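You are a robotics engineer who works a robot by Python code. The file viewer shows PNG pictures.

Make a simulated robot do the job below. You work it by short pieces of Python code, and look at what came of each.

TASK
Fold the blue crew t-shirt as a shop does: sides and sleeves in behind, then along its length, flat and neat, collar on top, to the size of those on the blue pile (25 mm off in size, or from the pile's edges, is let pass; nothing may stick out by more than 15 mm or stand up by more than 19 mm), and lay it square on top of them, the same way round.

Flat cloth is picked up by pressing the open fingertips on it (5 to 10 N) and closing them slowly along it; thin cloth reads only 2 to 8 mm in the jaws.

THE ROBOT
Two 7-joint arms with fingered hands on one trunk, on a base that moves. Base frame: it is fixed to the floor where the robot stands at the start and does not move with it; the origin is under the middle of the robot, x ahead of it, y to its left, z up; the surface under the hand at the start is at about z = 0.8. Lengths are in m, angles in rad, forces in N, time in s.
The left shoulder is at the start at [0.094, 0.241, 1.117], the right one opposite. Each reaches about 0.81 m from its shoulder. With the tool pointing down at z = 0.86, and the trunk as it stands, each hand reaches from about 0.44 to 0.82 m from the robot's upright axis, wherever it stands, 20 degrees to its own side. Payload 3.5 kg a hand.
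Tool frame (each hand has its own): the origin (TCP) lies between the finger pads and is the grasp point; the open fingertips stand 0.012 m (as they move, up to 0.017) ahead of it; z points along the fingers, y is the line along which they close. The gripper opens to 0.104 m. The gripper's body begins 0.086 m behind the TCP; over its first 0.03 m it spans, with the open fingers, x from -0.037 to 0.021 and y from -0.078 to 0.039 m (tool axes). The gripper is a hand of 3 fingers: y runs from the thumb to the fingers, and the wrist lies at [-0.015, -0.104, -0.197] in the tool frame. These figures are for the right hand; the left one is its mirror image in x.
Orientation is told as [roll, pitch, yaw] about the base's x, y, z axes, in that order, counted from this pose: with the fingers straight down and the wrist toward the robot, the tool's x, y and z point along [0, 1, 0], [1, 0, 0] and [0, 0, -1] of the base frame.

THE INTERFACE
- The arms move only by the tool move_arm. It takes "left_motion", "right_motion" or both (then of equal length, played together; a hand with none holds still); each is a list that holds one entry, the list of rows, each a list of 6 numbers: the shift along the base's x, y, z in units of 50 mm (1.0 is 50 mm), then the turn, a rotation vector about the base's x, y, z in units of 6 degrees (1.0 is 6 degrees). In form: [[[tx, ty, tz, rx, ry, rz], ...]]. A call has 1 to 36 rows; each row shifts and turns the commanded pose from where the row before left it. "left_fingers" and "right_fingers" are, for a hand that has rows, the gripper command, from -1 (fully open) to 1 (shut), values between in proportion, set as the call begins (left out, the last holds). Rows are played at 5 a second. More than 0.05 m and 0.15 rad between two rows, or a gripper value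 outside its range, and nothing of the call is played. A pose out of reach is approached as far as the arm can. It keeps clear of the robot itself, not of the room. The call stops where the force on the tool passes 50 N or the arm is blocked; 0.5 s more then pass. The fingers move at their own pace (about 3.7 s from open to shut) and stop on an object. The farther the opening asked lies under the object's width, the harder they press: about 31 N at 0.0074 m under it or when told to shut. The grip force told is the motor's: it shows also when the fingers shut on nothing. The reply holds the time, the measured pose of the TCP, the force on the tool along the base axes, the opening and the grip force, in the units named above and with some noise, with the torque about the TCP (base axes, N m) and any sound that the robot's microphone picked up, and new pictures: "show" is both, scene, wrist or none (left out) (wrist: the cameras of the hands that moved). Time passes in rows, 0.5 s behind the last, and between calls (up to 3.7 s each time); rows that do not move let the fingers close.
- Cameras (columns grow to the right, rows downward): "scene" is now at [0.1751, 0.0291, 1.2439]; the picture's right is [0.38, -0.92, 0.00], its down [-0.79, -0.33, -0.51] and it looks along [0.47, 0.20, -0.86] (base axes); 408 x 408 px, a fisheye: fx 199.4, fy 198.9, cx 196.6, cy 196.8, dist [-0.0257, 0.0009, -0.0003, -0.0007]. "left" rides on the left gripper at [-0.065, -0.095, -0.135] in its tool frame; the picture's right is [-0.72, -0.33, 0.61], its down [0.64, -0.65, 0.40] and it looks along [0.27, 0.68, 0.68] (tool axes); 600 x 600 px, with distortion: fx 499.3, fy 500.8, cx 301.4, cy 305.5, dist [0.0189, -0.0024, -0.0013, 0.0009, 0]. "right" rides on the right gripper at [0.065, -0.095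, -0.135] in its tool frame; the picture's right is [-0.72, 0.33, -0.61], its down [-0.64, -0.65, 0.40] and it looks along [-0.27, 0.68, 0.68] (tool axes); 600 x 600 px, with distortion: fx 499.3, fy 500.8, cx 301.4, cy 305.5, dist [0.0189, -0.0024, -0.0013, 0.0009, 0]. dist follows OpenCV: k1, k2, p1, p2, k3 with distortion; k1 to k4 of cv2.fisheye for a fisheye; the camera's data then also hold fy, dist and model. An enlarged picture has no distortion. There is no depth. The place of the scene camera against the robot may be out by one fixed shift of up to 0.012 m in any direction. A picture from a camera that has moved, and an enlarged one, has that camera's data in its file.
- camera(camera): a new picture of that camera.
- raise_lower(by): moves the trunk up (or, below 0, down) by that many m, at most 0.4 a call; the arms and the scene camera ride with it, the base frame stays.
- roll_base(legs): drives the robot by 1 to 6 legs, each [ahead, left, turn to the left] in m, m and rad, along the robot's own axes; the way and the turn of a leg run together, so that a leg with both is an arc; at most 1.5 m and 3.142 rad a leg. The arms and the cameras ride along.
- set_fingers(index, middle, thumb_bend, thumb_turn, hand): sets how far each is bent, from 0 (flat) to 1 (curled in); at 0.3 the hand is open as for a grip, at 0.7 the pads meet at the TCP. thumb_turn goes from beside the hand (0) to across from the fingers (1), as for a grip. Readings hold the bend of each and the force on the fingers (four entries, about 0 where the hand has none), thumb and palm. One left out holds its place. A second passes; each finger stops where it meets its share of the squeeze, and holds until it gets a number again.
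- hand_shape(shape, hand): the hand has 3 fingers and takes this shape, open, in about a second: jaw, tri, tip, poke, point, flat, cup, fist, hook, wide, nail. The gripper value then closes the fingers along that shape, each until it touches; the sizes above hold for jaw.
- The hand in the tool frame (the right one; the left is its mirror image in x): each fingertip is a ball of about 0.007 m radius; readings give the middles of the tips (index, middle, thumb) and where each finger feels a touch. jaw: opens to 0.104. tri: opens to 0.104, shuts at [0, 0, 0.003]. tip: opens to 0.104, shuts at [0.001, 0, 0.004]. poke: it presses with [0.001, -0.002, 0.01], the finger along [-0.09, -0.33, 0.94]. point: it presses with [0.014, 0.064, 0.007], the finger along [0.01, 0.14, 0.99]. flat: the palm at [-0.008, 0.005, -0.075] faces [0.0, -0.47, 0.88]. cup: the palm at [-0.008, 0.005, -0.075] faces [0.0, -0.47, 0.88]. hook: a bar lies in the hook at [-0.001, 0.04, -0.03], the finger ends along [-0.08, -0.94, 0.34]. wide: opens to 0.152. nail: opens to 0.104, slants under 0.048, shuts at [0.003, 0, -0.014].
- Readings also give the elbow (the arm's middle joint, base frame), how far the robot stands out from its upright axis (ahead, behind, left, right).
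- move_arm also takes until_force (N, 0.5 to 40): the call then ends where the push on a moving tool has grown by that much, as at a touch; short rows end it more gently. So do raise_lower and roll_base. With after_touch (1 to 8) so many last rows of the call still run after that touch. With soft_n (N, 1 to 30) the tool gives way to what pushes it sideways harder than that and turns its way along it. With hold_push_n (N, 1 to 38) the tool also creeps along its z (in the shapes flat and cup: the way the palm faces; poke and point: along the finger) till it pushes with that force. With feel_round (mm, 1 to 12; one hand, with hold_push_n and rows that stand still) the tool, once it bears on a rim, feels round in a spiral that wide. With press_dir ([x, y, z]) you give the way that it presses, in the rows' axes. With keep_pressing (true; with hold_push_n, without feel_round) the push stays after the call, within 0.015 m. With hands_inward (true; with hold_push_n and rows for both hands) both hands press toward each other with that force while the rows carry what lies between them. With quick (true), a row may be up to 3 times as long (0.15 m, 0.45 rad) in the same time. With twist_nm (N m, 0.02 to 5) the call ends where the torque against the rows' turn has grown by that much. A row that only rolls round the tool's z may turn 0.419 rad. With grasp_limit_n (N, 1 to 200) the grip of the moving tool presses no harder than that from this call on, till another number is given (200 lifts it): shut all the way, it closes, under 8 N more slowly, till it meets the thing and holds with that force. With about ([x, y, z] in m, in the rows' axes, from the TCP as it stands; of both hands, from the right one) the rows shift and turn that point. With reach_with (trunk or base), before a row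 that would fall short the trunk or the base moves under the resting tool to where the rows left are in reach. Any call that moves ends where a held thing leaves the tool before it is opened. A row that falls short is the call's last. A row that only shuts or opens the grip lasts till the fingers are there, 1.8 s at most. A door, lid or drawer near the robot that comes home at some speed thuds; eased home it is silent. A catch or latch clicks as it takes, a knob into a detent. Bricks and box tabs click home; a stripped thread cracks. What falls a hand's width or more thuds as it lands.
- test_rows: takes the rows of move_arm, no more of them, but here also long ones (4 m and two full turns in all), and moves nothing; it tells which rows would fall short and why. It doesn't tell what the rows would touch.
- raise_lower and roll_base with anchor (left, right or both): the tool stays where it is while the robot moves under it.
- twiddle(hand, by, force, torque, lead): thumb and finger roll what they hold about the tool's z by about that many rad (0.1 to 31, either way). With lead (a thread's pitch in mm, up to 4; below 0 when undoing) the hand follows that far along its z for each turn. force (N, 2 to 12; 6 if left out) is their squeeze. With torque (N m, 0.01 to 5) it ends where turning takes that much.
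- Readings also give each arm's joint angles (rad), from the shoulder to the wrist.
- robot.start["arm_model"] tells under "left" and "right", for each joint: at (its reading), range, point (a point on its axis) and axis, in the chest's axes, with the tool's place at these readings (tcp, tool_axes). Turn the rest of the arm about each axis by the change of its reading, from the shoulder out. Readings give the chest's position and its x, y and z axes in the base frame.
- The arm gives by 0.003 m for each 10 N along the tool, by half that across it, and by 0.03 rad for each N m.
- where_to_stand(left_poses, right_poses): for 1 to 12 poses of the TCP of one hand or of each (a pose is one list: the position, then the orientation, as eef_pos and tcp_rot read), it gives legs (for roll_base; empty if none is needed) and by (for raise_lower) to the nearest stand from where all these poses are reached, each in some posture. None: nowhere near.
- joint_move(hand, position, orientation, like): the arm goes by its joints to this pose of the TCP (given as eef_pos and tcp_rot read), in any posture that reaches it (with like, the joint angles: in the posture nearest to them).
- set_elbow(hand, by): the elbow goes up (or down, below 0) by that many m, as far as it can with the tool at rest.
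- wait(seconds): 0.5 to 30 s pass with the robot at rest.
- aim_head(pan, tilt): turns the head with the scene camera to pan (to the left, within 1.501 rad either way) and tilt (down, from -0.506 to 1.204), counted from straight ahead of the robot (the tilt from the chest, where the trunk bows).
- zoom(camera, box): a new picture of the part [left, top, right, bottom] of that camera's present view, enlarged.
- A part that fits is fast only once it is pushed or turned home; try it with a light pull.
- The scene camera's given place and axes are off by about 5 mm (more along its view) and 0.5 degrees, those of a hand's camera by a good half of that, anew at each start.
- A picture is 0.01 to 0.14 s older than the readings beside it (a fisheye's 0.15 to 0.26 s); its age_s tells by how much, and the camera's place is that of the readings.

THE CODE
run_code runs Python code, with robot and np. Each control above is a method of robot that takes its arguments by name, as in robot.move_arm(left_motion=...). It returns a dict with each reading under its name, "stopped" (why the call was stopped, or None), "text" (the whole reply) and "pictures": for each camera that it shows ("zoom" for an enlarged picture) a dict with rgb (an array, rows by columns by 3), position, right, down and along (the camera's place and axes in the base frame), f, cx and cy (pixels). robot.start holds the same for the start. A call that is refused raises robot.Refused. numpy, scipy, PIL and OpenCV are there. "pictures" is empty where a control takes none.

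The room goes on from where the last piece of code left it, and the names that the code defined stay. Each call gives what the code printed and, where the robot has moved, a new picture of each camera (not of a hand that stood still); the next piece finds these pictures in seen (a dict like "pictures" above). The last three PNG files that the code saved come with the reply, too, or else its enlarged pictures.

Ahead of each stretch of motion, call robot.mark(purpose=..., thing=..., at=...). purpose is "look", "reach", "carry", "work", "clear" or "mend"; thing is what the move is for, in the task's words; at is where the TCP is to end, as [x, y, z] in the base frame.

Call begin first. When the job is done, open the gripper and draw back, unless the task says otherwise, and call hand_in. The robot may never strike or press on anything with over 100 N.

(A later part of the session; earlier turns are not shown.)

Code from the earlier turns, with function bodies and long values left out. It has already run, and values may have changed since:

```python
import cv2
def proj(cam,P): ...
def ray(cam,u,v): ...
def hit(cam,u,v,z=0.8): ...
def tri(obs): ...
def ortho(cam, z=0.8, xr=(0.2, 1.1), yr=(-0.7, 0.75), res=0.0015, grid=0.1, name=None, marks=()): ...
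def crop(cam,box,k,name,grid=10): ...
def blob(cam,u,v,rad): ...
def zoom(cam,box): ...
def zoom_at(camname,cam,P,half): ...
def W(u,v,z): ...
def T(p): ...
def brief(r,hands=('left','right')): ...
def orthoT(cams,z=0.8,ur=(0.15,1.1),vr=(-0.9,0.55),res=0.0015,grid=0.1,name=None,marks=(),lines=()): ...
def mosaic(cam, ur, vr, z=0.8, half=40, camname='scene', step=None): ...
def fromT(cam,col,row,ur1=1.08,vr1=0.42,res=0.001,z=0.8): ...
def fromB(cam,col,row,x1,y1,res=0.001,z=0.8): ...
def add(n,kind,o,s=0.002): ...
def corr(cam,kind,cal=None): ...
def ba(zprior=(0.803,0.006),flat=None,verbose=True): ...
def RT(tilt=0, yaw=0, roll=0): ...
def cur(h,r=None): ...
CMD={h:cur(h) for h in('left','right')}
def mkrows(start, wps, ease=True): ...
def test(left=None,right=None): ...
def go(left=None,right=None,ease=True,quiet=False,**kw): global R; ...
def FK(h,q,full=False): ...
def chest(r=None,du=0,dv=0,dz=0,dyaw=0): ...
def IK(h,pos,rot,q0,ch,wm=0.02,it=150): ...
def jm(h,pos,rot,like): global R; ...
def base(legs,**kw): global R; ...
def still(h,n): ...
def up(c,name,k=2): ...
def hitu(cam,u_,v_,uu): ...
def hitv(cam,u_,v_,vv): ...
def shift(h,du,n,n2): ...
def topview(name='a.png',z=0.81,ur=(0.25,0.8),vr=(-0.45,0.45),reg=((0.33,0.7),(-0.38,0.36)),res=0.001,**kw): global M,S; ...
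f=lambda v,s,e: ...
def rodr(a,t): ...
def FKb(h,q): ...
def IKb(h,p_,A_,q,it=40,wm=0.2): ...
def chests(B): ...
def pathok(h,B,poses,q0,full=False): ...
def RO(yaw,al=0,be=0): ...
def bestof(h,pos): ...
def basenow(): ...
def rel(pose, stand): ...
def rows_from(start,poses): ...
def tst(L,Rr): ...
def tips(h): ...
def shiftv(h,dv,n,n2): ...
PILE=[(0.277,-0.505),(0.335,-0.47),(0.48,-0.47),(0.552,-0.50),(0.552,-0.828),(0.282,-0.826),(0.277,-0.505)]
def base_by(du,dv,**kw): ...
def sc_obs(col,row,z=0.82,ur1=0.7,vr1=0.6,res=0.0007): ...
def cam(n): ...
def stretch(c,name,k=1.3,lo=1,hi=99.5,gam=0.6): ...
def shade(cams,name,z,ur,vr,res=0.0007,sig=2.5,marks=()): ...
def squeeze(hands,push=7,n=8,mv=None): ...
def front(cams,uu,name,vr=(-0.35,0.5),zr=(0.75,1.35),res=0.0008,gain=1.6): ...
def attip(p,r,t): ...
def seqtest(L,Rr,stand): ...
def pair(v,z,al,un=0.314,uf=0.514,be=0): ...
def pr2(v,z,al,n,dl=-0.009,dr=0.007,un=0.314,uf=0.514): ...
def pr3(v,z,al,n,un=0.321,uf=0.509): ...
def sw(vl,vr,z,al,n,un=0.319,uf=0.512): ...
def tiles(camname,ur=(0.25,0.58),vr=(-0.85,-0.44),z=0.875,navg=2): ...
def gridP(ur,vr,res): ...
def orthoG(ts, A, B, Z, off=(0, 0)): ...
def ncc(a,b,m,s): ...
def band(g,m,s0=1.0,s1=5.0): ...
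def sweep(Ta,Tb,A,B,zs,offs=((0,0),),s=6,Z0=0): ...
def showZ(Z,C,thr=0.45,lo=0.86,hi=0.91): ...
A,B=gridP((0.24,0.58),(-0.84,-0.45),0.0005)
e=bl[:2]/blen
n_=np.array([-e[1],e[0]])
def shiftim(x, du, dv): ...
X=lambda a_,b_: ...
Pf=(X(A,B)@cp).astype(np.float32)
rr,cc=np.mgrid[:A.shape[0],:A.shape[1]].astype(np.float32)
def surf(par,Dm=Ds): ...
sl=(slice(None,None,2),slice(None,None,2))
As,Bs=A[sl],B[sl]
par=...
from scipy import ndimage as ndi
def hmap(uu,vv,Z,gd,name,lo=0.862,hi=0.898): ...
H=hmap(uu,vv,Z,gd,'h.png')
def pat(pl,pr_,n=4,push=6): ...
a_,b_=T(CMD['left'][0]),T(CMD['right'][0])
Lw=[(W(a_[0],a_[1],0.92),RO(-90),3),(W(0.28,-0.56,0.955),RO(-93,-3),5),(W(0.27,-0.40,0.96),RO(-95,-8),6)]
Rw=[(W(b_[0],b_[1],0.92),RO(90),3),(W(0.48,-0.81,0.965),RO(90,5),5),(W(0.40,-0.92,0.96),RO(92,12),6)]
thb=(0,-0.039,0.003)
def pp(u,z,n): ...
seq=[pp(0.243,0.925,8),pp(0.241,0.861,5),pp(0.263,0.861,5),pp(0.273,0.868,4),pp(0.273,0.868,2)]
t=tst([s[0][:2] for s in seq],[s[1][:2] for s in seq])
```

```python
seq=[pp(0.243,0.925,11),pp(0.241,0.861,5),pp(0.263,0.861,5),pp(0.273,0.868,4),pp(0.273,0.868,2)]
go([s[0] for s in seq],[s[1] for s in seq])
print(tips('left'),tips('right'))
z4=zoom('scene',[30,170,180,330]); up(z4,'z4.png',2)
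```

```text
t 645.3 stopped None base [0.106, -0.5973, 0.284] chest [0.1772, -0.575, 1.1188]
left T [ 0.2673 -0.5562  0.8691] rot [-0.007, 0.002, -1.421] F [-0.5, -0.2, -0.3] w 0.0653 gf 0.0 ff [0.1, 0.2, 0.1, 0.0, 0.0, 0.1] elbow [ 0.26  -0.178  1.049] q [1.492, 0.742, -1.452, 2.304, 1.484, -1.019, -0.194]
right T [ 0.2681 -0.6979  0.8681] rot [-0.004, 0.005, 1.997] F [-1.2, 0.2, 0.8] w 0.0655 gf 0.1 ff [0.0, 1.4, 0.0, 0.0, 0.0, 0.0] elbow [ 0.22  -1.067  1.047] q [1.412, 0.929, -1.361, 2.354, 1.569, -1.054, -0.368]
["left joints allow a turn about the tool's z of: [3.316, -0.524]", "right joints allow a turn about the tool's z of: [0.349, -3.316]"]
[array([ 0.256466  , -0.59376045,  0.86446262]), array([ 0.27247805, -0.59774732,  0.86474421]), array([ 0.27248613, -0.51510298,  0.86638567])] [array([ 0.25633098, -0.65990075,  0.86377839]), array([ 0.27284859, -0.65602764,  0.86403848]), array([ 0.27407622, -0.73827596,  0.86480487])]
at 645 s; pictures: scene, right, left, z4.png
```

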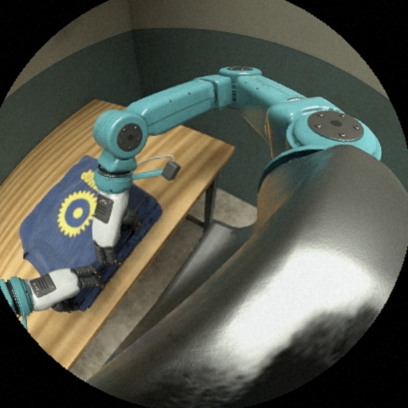

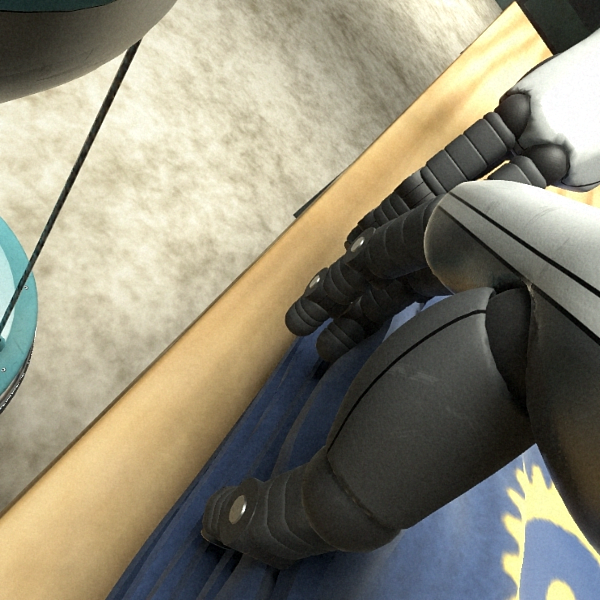

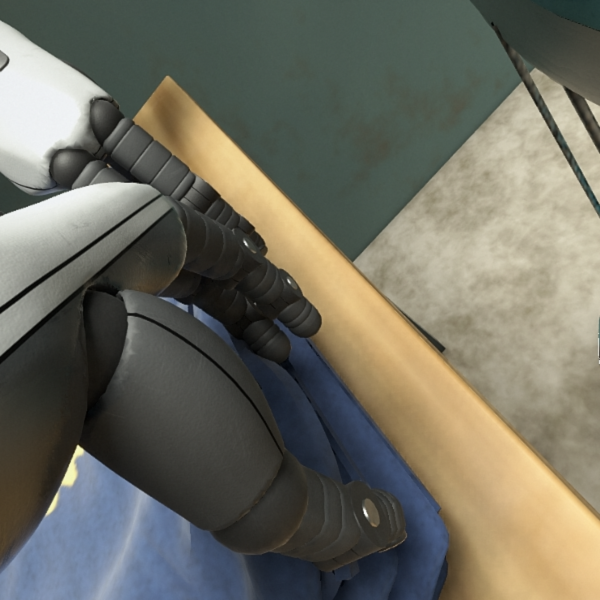

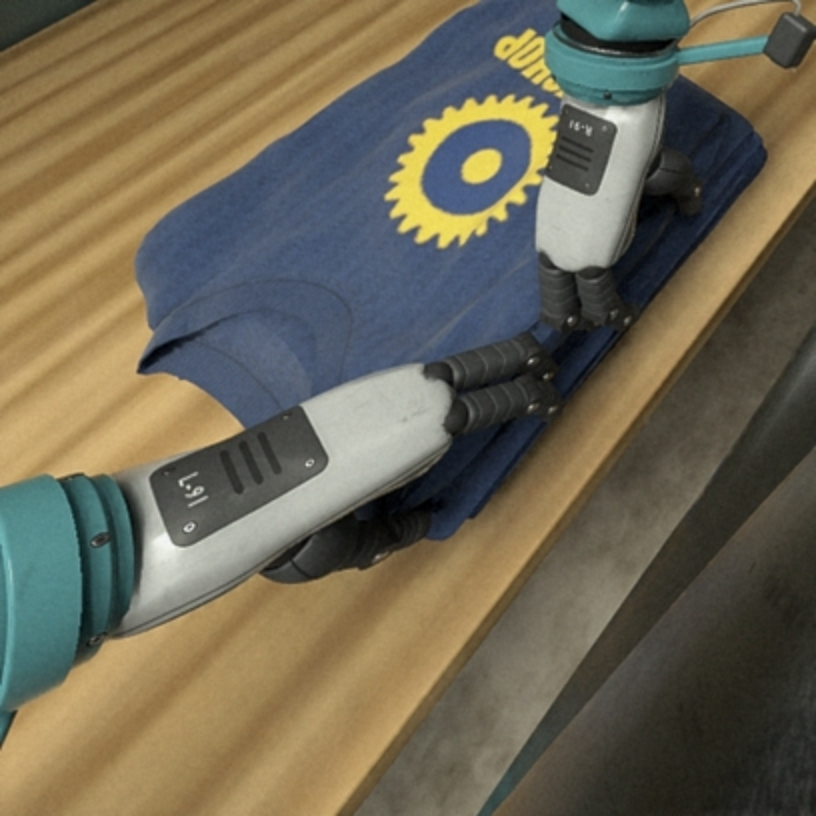

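```python
robot.mark(purpose='clear',thing='folded blue crew t-shirt',at=[float(x) for x in W(0.36,-0.33,0.96)])
a_,b_=T(CMD['left'][0]),T(CMD['right'][0])
Lw=[(W(0.245,a_[1],0.873),RO(-98),3),(W(0.245,-0.54,0.935),RO(-97),3),(W(0.30,-0.42,0.96),RO(-93,-7),5),(W(0.41,-0.33,0.95),RO(-90,-14),6)]
Rw=[(W(0.245,b_[1],0.873),RO(98),3),(W(0.245,-0.715,0.935),RO(97),3),(W(0.33,-0.85,0.965),RO(93,7),5),(W(0.47,-0.95,0.96),RO(90,14),6)]
t=tst([w[:2] for w in Lw],[w[:2] for w in Rw]); print(t)
def heights(TA,TB,SA,SB,name):
    ga,ma=orthoG(TA,A,B,0.882); gb,mb=orthoG(TB,A,B,0.882); a=band(ga,ma,1.2,7); b=band(gb,mb,1.2,7)
    Cb=np.full(A.shape,-1,np.float32); D=np.zeros(A.shape,np.float32)
    for d in np.arange(-0.009,0.0071,0.0001):
        mx=(cc-(e[1]*d+n_[1]*Pf)/0.0005).astype(np.float32); my=(rr-(e[0]*d+n_[0]*Pf)/0.0005).astype(np.float32)
        c,w=ncc(a,cv2.remap(b,mx,my,cv2.INTER_LINEAR),ma*cv2.remap(mb,mx,my,cv2.INTER_LINEAR),7); c=c*(w>0.5); k=c>Cb; Cb[k]=c[k]; D[k]=d
    good=(Cb>0.7)&(ma>0); Ds=cv2.GaussianBlur(D*good,(0,0),4)/np.maximum(cv2.GaussianBlur(good.astype(np.float32),(0,0),4),1e-3)
    return Ds,good,ga,ma
def calib(Ds,good,ga,ma,TTs,par0):
    a2=band(ga[sl],ma[sl],1.0,4); xs=[];ys=[]; dz=np.arange(-0.007,0.0071,0.0005)
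    for TT in TTs:
        V_=[]
        for z in dz:
            uu,vv,Z=surf(par0+np.array([z,0,0]),Ds); g,m=orthoG(TT,uu[sl],vv[sl],Z[sl]); m=m*good[sl]; c,w=ncc(a2,band(g,m,1.0,4),m,12); V_.append(c*(w>0.7))
        V_=np.array(V_); k=V_.max(0)>0.45; xs.append(X(As,Bs)[k]); ys.append(dz[V_.argmax(0)][k])
    xs=np.concatenate(xs); ys=np.concatenate(ys); p=np.array([np.median(ys),0,0])
    for it in range(6):
        k=np.abs(xs@p-ys)<0.0025; p=np.linalg.lstsq(xs[k],ys[k],rcond=None)[0]
    print('calib',p.round(4),k.mean().round(2)); return par0+p
if 'every row' in t:
    go(Lw,Rw,left_fingers=-1,right_fingers=-1)
    SB=corr(cam('scene'),'scene'); TB=tiles('scene',navg=3)
    robot.mark(purpose='look',thing='folded blue crew t-shirt on the pile',at=[float(x) for x in cur('right')[0]])
    robot.aim_head(pan=0.0,tilt=1.0)
    SA=corr(cam('scene'),'scene'); TA=tiles('scene',navg=3); TL=tiles('left',navg=1); TR=tiles('right',navg=1)
    orthoT([SA]+[dict(c,rgb=c['rgb'].astype(np.uint8)) for c in TA],z=0.88,ur=(0.2,0.65),vr=(-0.92,-0.38),res=0.0006,grid=0.05,name='a.png',lines=[PILE])
```

```text
every row is in reach
t 649.3 stopped None base [0.1059, -0.5973, 0.284] chest [0.1769, -0.5752, 1.1198]
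left T [ 0.4096 -0.3301  0.9476] rot [-0.004, -0.239, -1.286] F [-0.6, -0.2, -0.1] w 0.1038 gf 0.0 ff [0.1, 0.1, 0.1, 0.1, 0.0, 0.1] elbow [ 0.163 -0.091  1.083] q [1.454, 1.183, -1.152, 1.649, 2.271, -1.328, -1.189]
right T [ 0.4696 -0.9508  0.9566] rot [0.0, -0.239, 1.859] F [-0.6, -0.8, 1.1] w 0.0948 gf 0.1 ff [0.0, 0.0, 0.0, 0.0, 0.1, 0.0] elbow [ 0.208 -1.083  1.084] q [1.534, 1.009, -1.108, 1.103, 2.225, -1.644, -1.415]
["left joints allow a turn about the tool's z of: [2.094, -3.665]", "right joints allow a turn about the tool's z of: [4.538, -0.524]"]
at 664 s; pictures: scene, right, left, a.png
```

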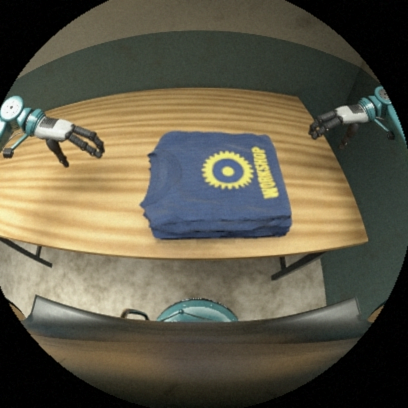

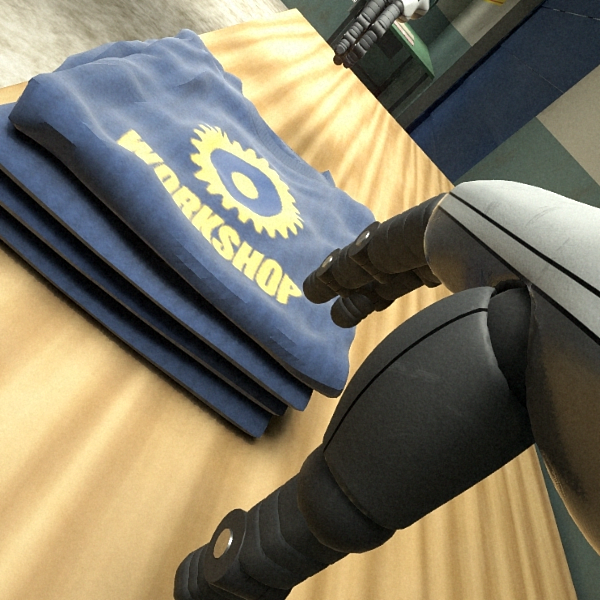

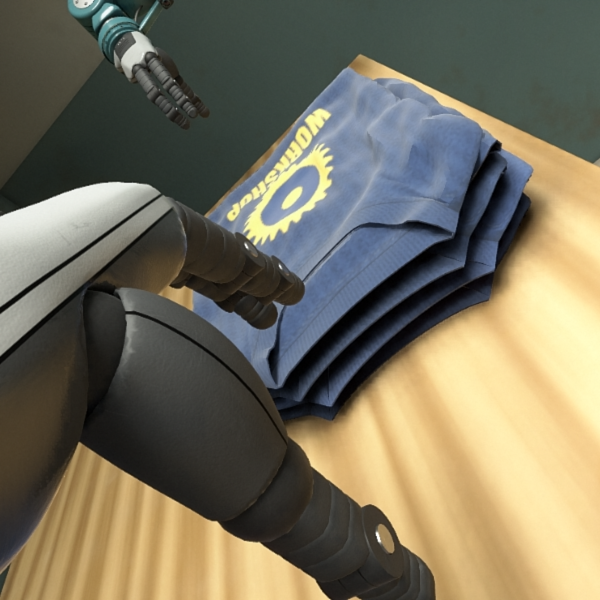

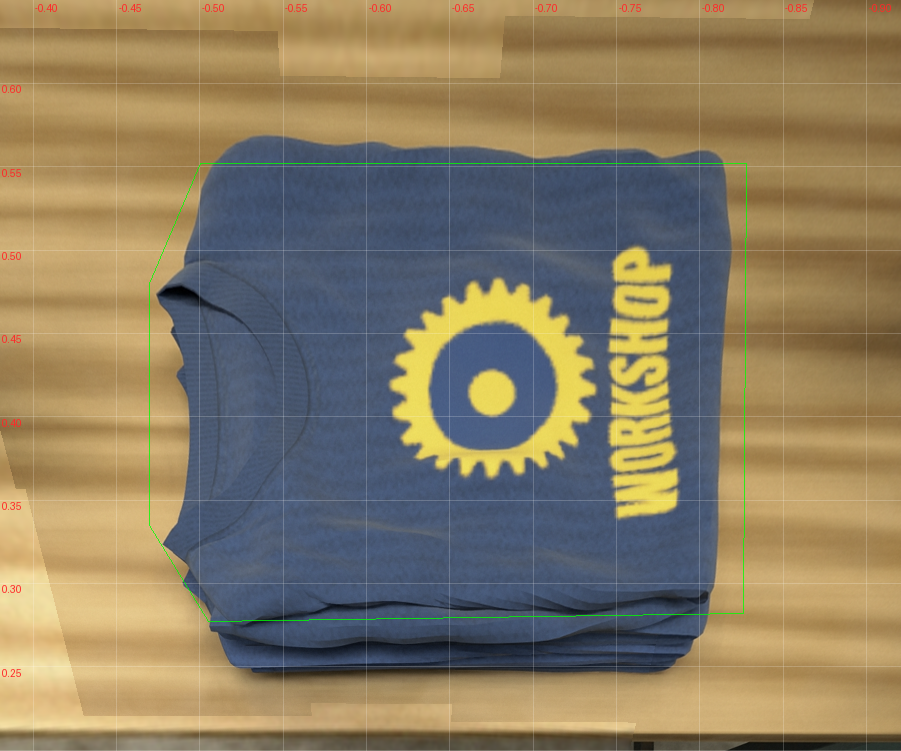

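```python
print(T(SA['position']),T(SB['position']))
# refit the cross-baseline residual for this pair of head poses
def perpfit(TA,TB):
    ga,ma=orthoG(TA,A,B,0.882); gb,mb=orthoG(TB,A,B,0.882); a=band(ga,ma,1.2,7); b=band(gb,mb,1.2,7)
    Cb=np.full(A.shape,-1,np.float32); Pb=np.zeros(A.shape,np.float32)
    for p in np.arange(-0.007,0.0021,0.0005):
        for d in np.arange(-0.009,0.0041,0.0005):
            o=e*d+n_*p; c,w=ncc(a,shiftim(b,*o),ma*shiftim(mb,*o),12); c=c*(w>0.8); k=c>Cb; Cb[k]=c[k]; Pb[k]=p
    ins=(A>0.30)&(A<0.54)&(B<-0.52)&(B>-0.80)&(Cb>0.8)
    cp=np.linalg.lstsq(X(A[ins],B[ins]),Pb[ins],rcond=None)[0]; print('perp',cp.round(4),ins.mean()); return (X(A,B)@cp).astype(np.float32)
Pf=perpfit(TA,TB); CA=T(SA['position'])
Ds,good,ga,ma=heights(TA,TB,SA,SB,'')
par1=calib(Ds,good,ga,ma,(TL,TR),par); par1=calib(Ds,good,ga,ma,(TL,TR),par1)
uu,vv,Z=surf(par1,Ds); gd=ndi.binary_opening(good,iterations=5)
H=hmap(uu,vv,Z,gd,'h.png')
top=gd&(uu>0.283)&(uu<0.543)&(vv<-0.50)&(vv>-0.805)
print(np.percentile((Z[top]-0.86)*1000,[1,10,50,90,98,99.8]).round(1))
```

```text
[ 0.11620102 -0.60294805  1.2358398 ] [ 0.07989262 -0.66641989  1.23583975]
perp [-0.0026 -0.0036 -0.0023] 0.4679939668174962
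calib [-0.      0.0046  0.0009] 0.9
calib [-0.     -0.0013 -0.0001] 0.9
[ 4.1 13.9 19.4 26.4 31.  33.4]
at 664 s; pictures: h.png
```

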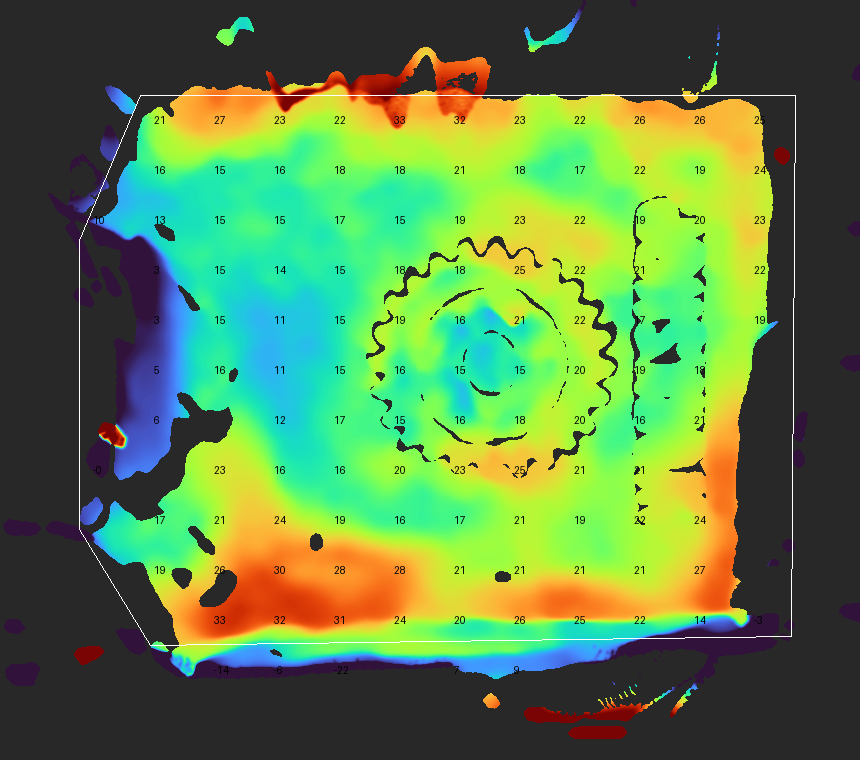

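```python
H1=H.copy()
robot.mark(purpose='work',thing='near edge of the folded blue crew t-shirt (ease the top layer out)',at=[float(x) for x in W(0.295,-0.595,0.884)])
def pq(u,z,n,vl=-0.595,vr=-0.712): return (W(u,vl,z),RO(-90),n),(W(u,vr,z),RO(90),n)
seq=[pq(0.32,0.935,13,-0.57,-0.735),pq(0.313,0.905,3),pq(0.313,0.8835,4),pq(0.294,0.8835,6),pq(0.294,0.8835,1)]
t=tst([s[0][:2] for s in seq],[s[1][:2] for s in seq]); print(t)
if 'every row' in t:
    go([s[0] for s in seq],[s[1] for s in seq],left_fingers=0.45,right_fingers=0.45)
    print(tips('left'),tips('right'))
    topview('a.png',z=0.88,ur=(0.2,0.65),vr=(-0.92,-0.38),reg=((0.25,0.58),(-0.86,-0.40)),res=0.0006,lines=[PILE])
```

```text
every row is in reach
t 670.0 stopped None base [0.1059, -0.5973, 0.284] chest [0.1772, -0.575, 1.1193]
left T [ 0.2936 -0.5945  0.8822] rot [-0.007, -0.002, -1.283] F [1.6, 0.2, 2.2] w 0.0282 gf 0.0 ff [0.0, 0.0, 0.0, 0.1, 0.0, 0.0] elbow [ 0.286 -0.212  1.06 ] q [1.559, 0.611, -1.471, 2.213, 1.401, -1.007, 0.023]
right T [ 0.2944 -0.713   0.8803] rot [0.0, 0.004, 1.859] F [1.4, 0.4, 1.5] w 0.0269 gf 6.8 ff [0.0, 0.1, 0.0, 0.0, 0.1, 0.1] elbow [ 0.21  -1.077  1.058] q [1.442, 0.983, -1.339, 2.32, 1.585, -1.042, -0.307]
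["left joints allow a turn about the tool's z of: [3.316, -2.443]", "right joints allow a turn about the tool's z of: [0.349, -3.316]"]
[array([ 0.28688502, -0.61644323,  0.87789152]), array([ 0.30568497, -0.61548031,  0.8782581 ]), array([ 0.2941514 , -0.57291615,  0.87925268])] [array([ 0.28876446, -0.69782209,  0.87813922]), array([ 0.3054547 , -0.69516369,  0.87722882]), array([ 0.29377734, -0.72819784,  0.87966081])]
at 670 s; pictures: scene, right, left, a.png
```

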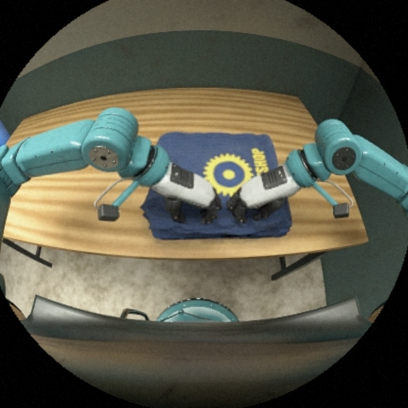

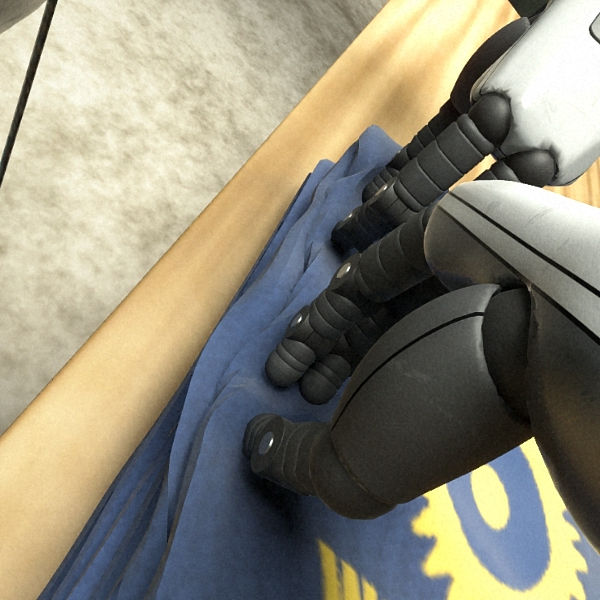

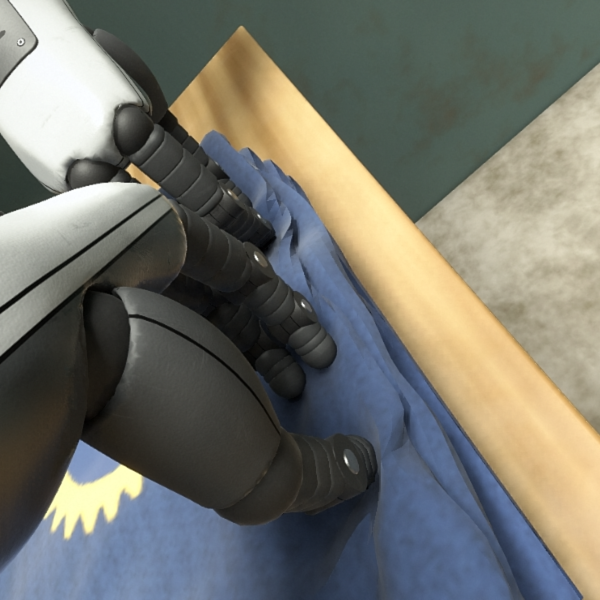

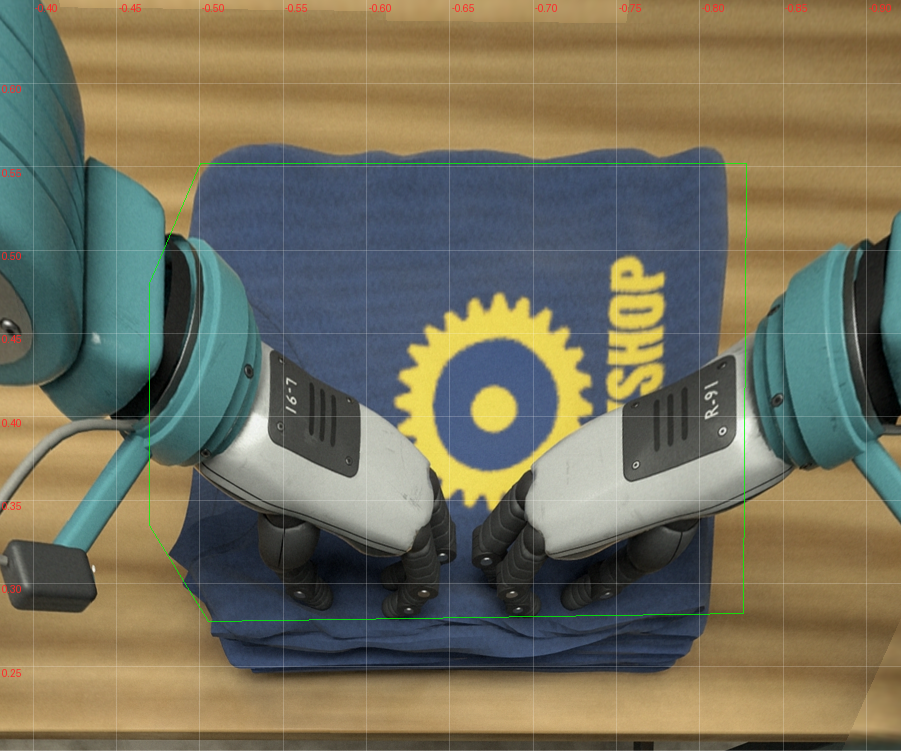

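```python
import inspect
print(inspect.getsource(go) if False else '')
robot.mark(purpose='clear', thing='blue crew t-shirt', at=[float(x) for x in W(0.41,-0.33,0.95)])
r=go([(W(0.294,-0.595,0.925),RO(-90),3)],[(W(0.294,-0.713,0.925),RO(90),3)])
r=go([(W(0.41,-0.33,0.95),RO(-90,-14),8)],[(W(0.47,-0.95,0.96),RO(90,14),8)],left_fingers=-1,right_fingers=-1)
topview('a.png',z=0.88,ur=(0.2,0.65),vr=(-0.92,-0.38),reg=((0.25,0.58),(-0.86,-0.40)),res=0.0006,lines=[PILE])
```

```text
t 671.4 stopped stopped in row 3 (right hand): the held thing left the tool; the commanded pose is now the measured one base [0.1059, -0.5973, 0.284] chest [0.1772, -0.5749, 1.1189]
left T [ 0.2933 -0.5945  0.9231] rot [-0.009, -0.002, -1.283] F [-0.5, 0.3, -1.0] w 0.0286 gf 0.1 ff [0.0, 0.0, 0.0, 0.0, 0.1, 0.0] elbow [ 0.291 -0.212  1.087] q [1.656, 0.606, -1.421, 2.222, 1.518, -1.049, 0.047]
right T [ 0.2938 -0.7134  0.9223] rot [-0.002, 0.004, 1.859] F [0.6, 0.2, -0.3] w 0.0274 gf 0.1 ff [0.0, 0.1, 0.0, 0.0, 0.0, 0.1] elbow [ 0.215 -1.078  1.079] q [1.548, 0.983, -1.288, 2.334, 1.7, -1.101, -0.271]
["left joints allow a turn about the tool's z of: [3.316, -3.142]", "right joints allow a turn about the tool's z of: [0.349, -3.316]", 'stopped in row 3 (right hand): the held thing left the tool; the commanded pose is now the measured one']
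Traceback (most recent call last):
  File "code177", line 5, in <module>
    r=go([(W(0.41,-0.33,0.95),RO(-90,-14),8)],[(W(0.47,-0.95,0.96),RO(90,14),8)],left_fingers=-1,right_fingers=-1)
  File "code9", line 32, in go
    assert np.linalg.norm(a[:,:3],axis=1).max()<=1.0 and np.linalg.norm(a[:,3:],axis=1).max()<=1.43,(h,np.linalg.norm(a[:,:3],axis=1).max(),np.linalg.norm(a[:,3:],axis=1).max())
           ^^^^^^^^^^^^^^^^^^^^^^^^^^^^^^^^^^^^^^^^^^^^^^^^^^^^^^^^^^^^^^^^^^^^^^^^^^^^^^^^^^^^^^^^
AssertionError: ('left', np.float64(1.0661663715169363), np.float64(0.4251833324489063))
at 671 s; pictures: scene, right, left
```

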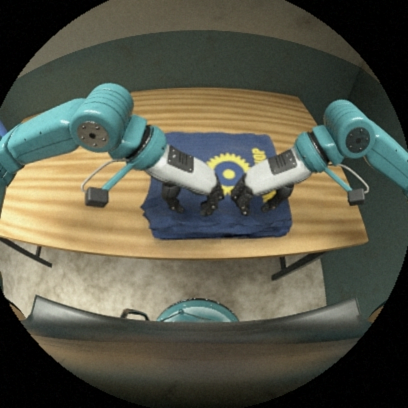

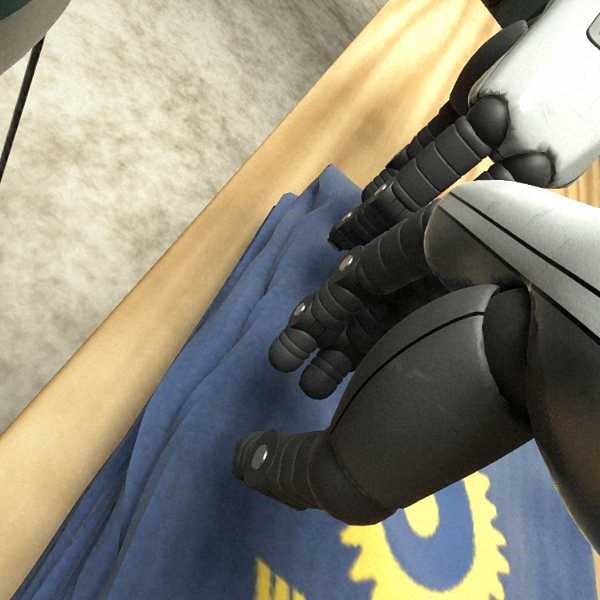

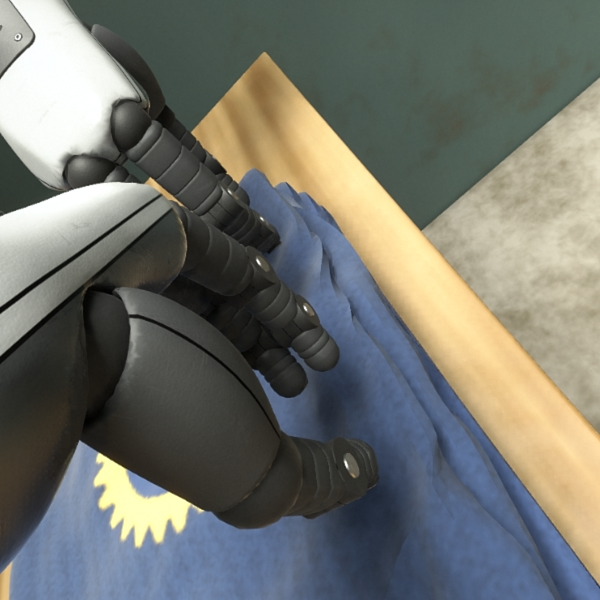

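```python
robot.mark(purpose='clear', thing='blue crew t-shirt', at=[float(x) for x in W(0.41,-0.33,0.95)])
r=go([(W(0.41,-0.33,0.95),RO(-90,-14),10)],[(W(0.47,-0.95,0.96),RO(90,14),10)],left_fingers=-1,right_fingers=-1)
topview('a.png',z=0.88,ur=(0.2,0.65),vr=(-0.92,-0.38),reg=((0.25,0.58),(-0.86,-0.40)),res=0.0006,lines=[PILE])
```

```text
t 673.8 stopped None base [0.1059, -0.5973, 0.284] chest [0.177, -0.5751, 1.1195]
left T [ 0.4098 -0.3298  0.9505] rot [-0.002, -0.248, -1.285] F [-0.2, -0.2, -0.2] w 0.1019 gf 0.1 ff [0.1, 0.0, 0.0, 0.0, 0.1, 0.0] elbow [ 0.162 -0.091  1.081] q [1.443, 1.185, -1.129, 1.648, 2.272, -1.333, -1.183]
right T [ 0.4695 -0.9506  0.96  ] rot [0.003, -0.246, 1.855] F [0.5, 0.0, -0.2] w 0.1021 gf 0.1 ff [0.0, 0.0, 0.0, 0.0, 0.1, 0.0] elbow [ 0.209 -1.083  1.084] q [1.534, 1.005, -1.094, 1.098, 2.224, -1.653, -1.407]
["left joints allow a turn about the tool's z of: [2.094, -3.665]", "right joints allow a turn about the tool's z of: [4.538, -0.524]"]
at 674 s; pictures: scene, right, left, a.png
```

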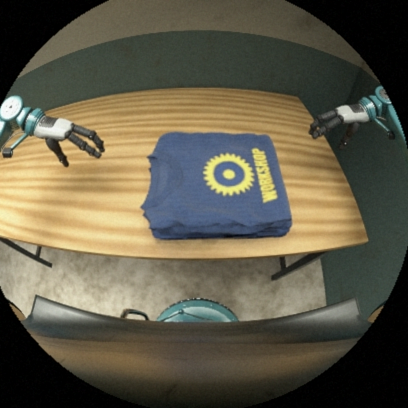

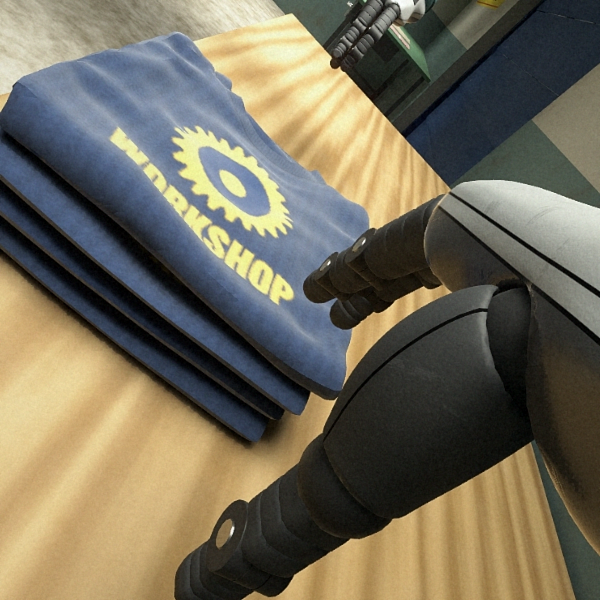

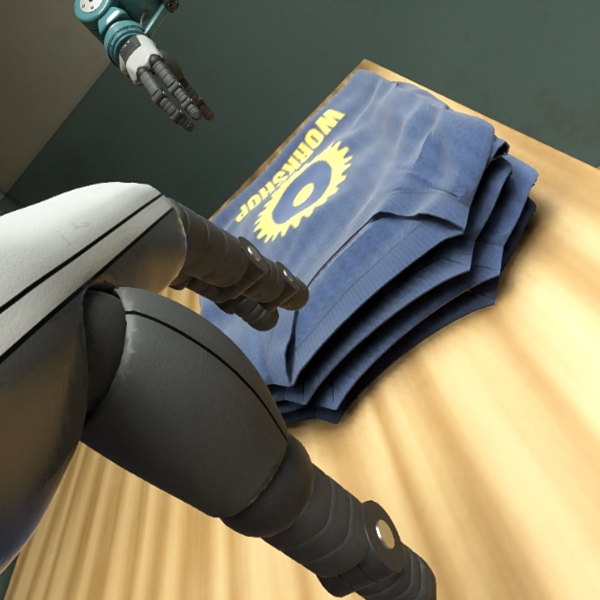

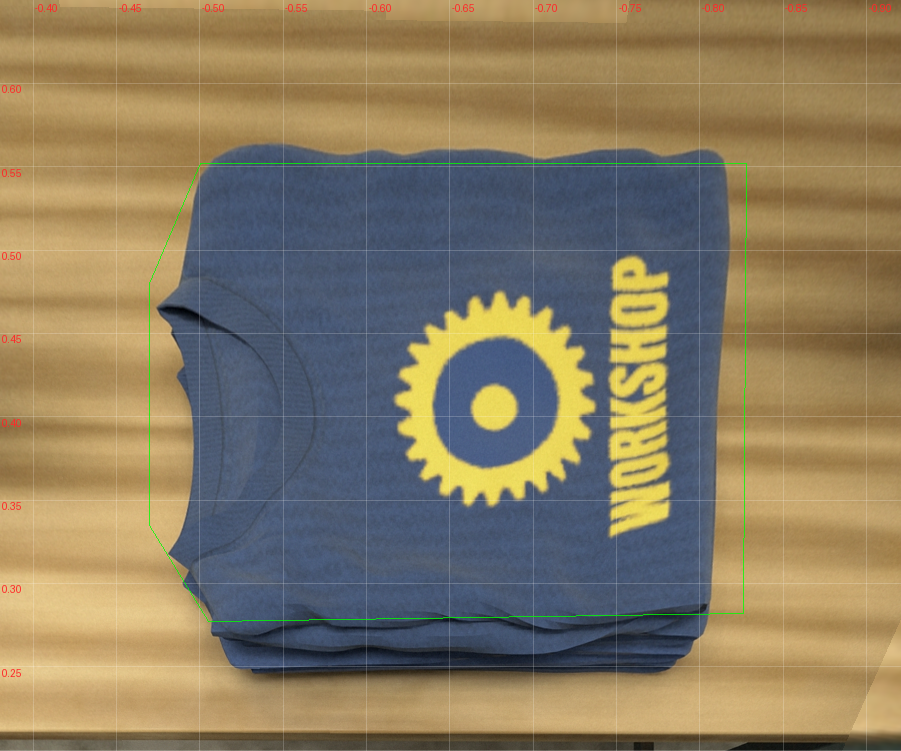

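```python
topview('a.png',z=0.87,ur=(0.22,0.34),vr=(-0.86,-0.44),reg=((0.23,0.33),(-0.85,-0.45)),res=0.0003,lines=[PILE])
from PIL import Image
z=robot.zoom(camera='right',box=[0,20,380,400]); Image.fromarray(z['pictures']['zoom']['rgb']).save('b.png')
z=robot.zoom(camera='left',box=[190,50,560,420]); Image.fromarray(z['pictures']['zoom']['rgb']).save('c.png')
print(PILE)
```

```text
[(0.277, -0.505), (0.335, -0.47), (0.48, -0.47), (0.552, -0.5), (0.552, -0.828), (0.282, -0.826), (0.277, -0.505)]
at 674 s; pictures: a.png, b.png, c.png
```

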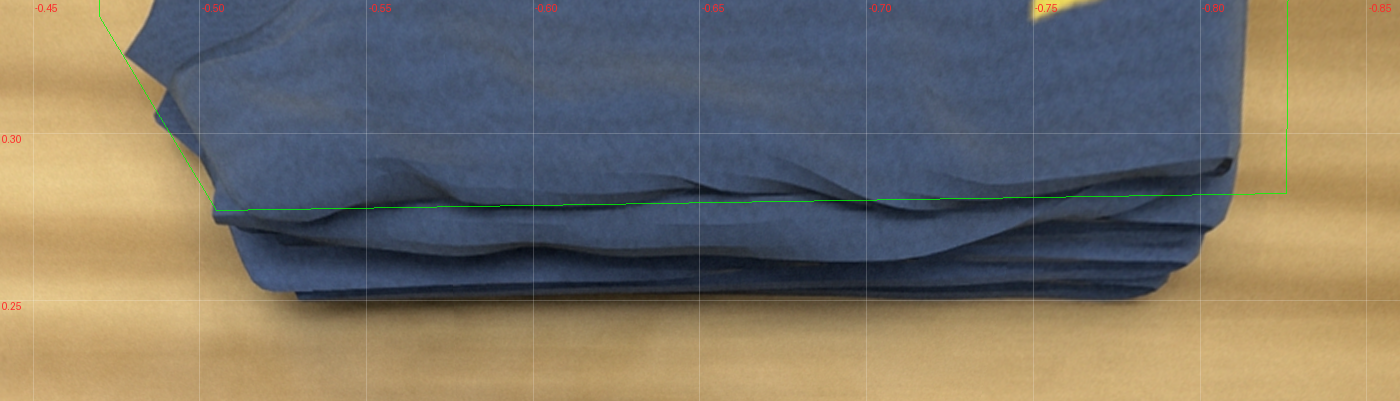

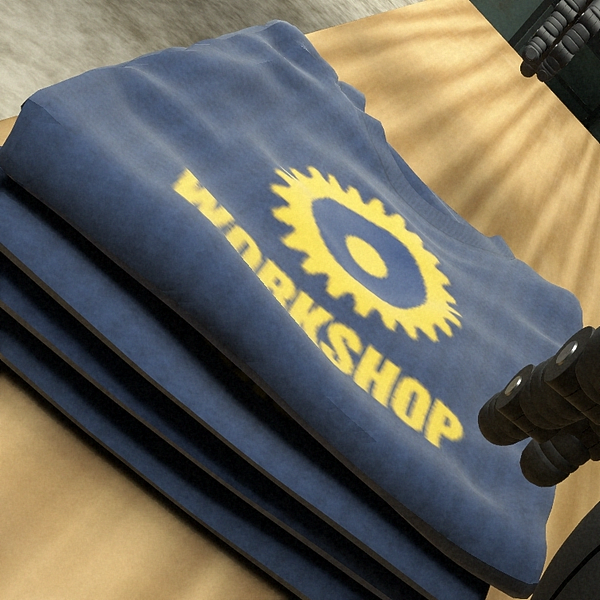

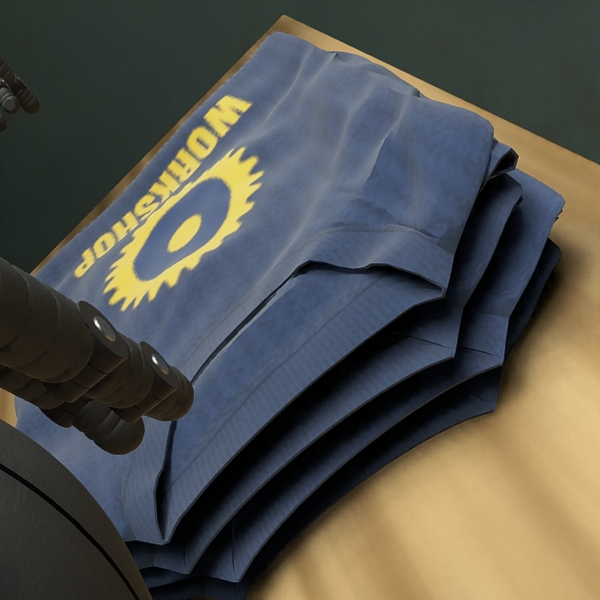

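```python
import cv2
from PIL import Image, ImageDraw
def projT(P,pts):
    out=[]
    for p in pts:
        d=np.array(W(*p))-np.array(P['position'])
        x=d@np.array(P['right']);y=d@np.array(P['down']);z=d@np.array(P['along'])
        out.append((P['cx']+P['f']*x/z,P['cy']+P['f']*y/z))
    return out
def draw(camn,box,lines,fn,s=2):
    P=robot.zoom(camera=camn,box=box)['pictures']['zoom']
    im=Image.fromarray(P['rgb']).resize((600*s,600*s),Image.BICUBIC); d=ImageDraw.Draw(im)
    for pts,c in lines:
        q=[((x+.5)*s,(y+.5)*s) for x,y in projT(P,pts)]
        d.line(q,fill=c,width=1)
        for a in q: d.ellipse([a[0]-2,a[1]-2,a[0]+2,a[1]+2],fill=c)
    im.save(fn); return P
vs=np.arange(-0.5,-0.83,-0.05)
L=[([(0.283,v,z) for v in vs],c) for z,c in [(0.88,'lime'),(0.89,'yellow'),(0.899,'red')]]
P1=draw('right',[0,0,260,260],L,'a.png')
P2=draw('left',[300,40,560,300],L,'b.png')
print(T(P1['position']),T(P2['position']))
```

```text
[ 0.40520128 -1.0752457   1.0676    ] [ 0.34533293 -0.2061079   1.0587    ]
at 674 s; pictures: a.png, b.png
```

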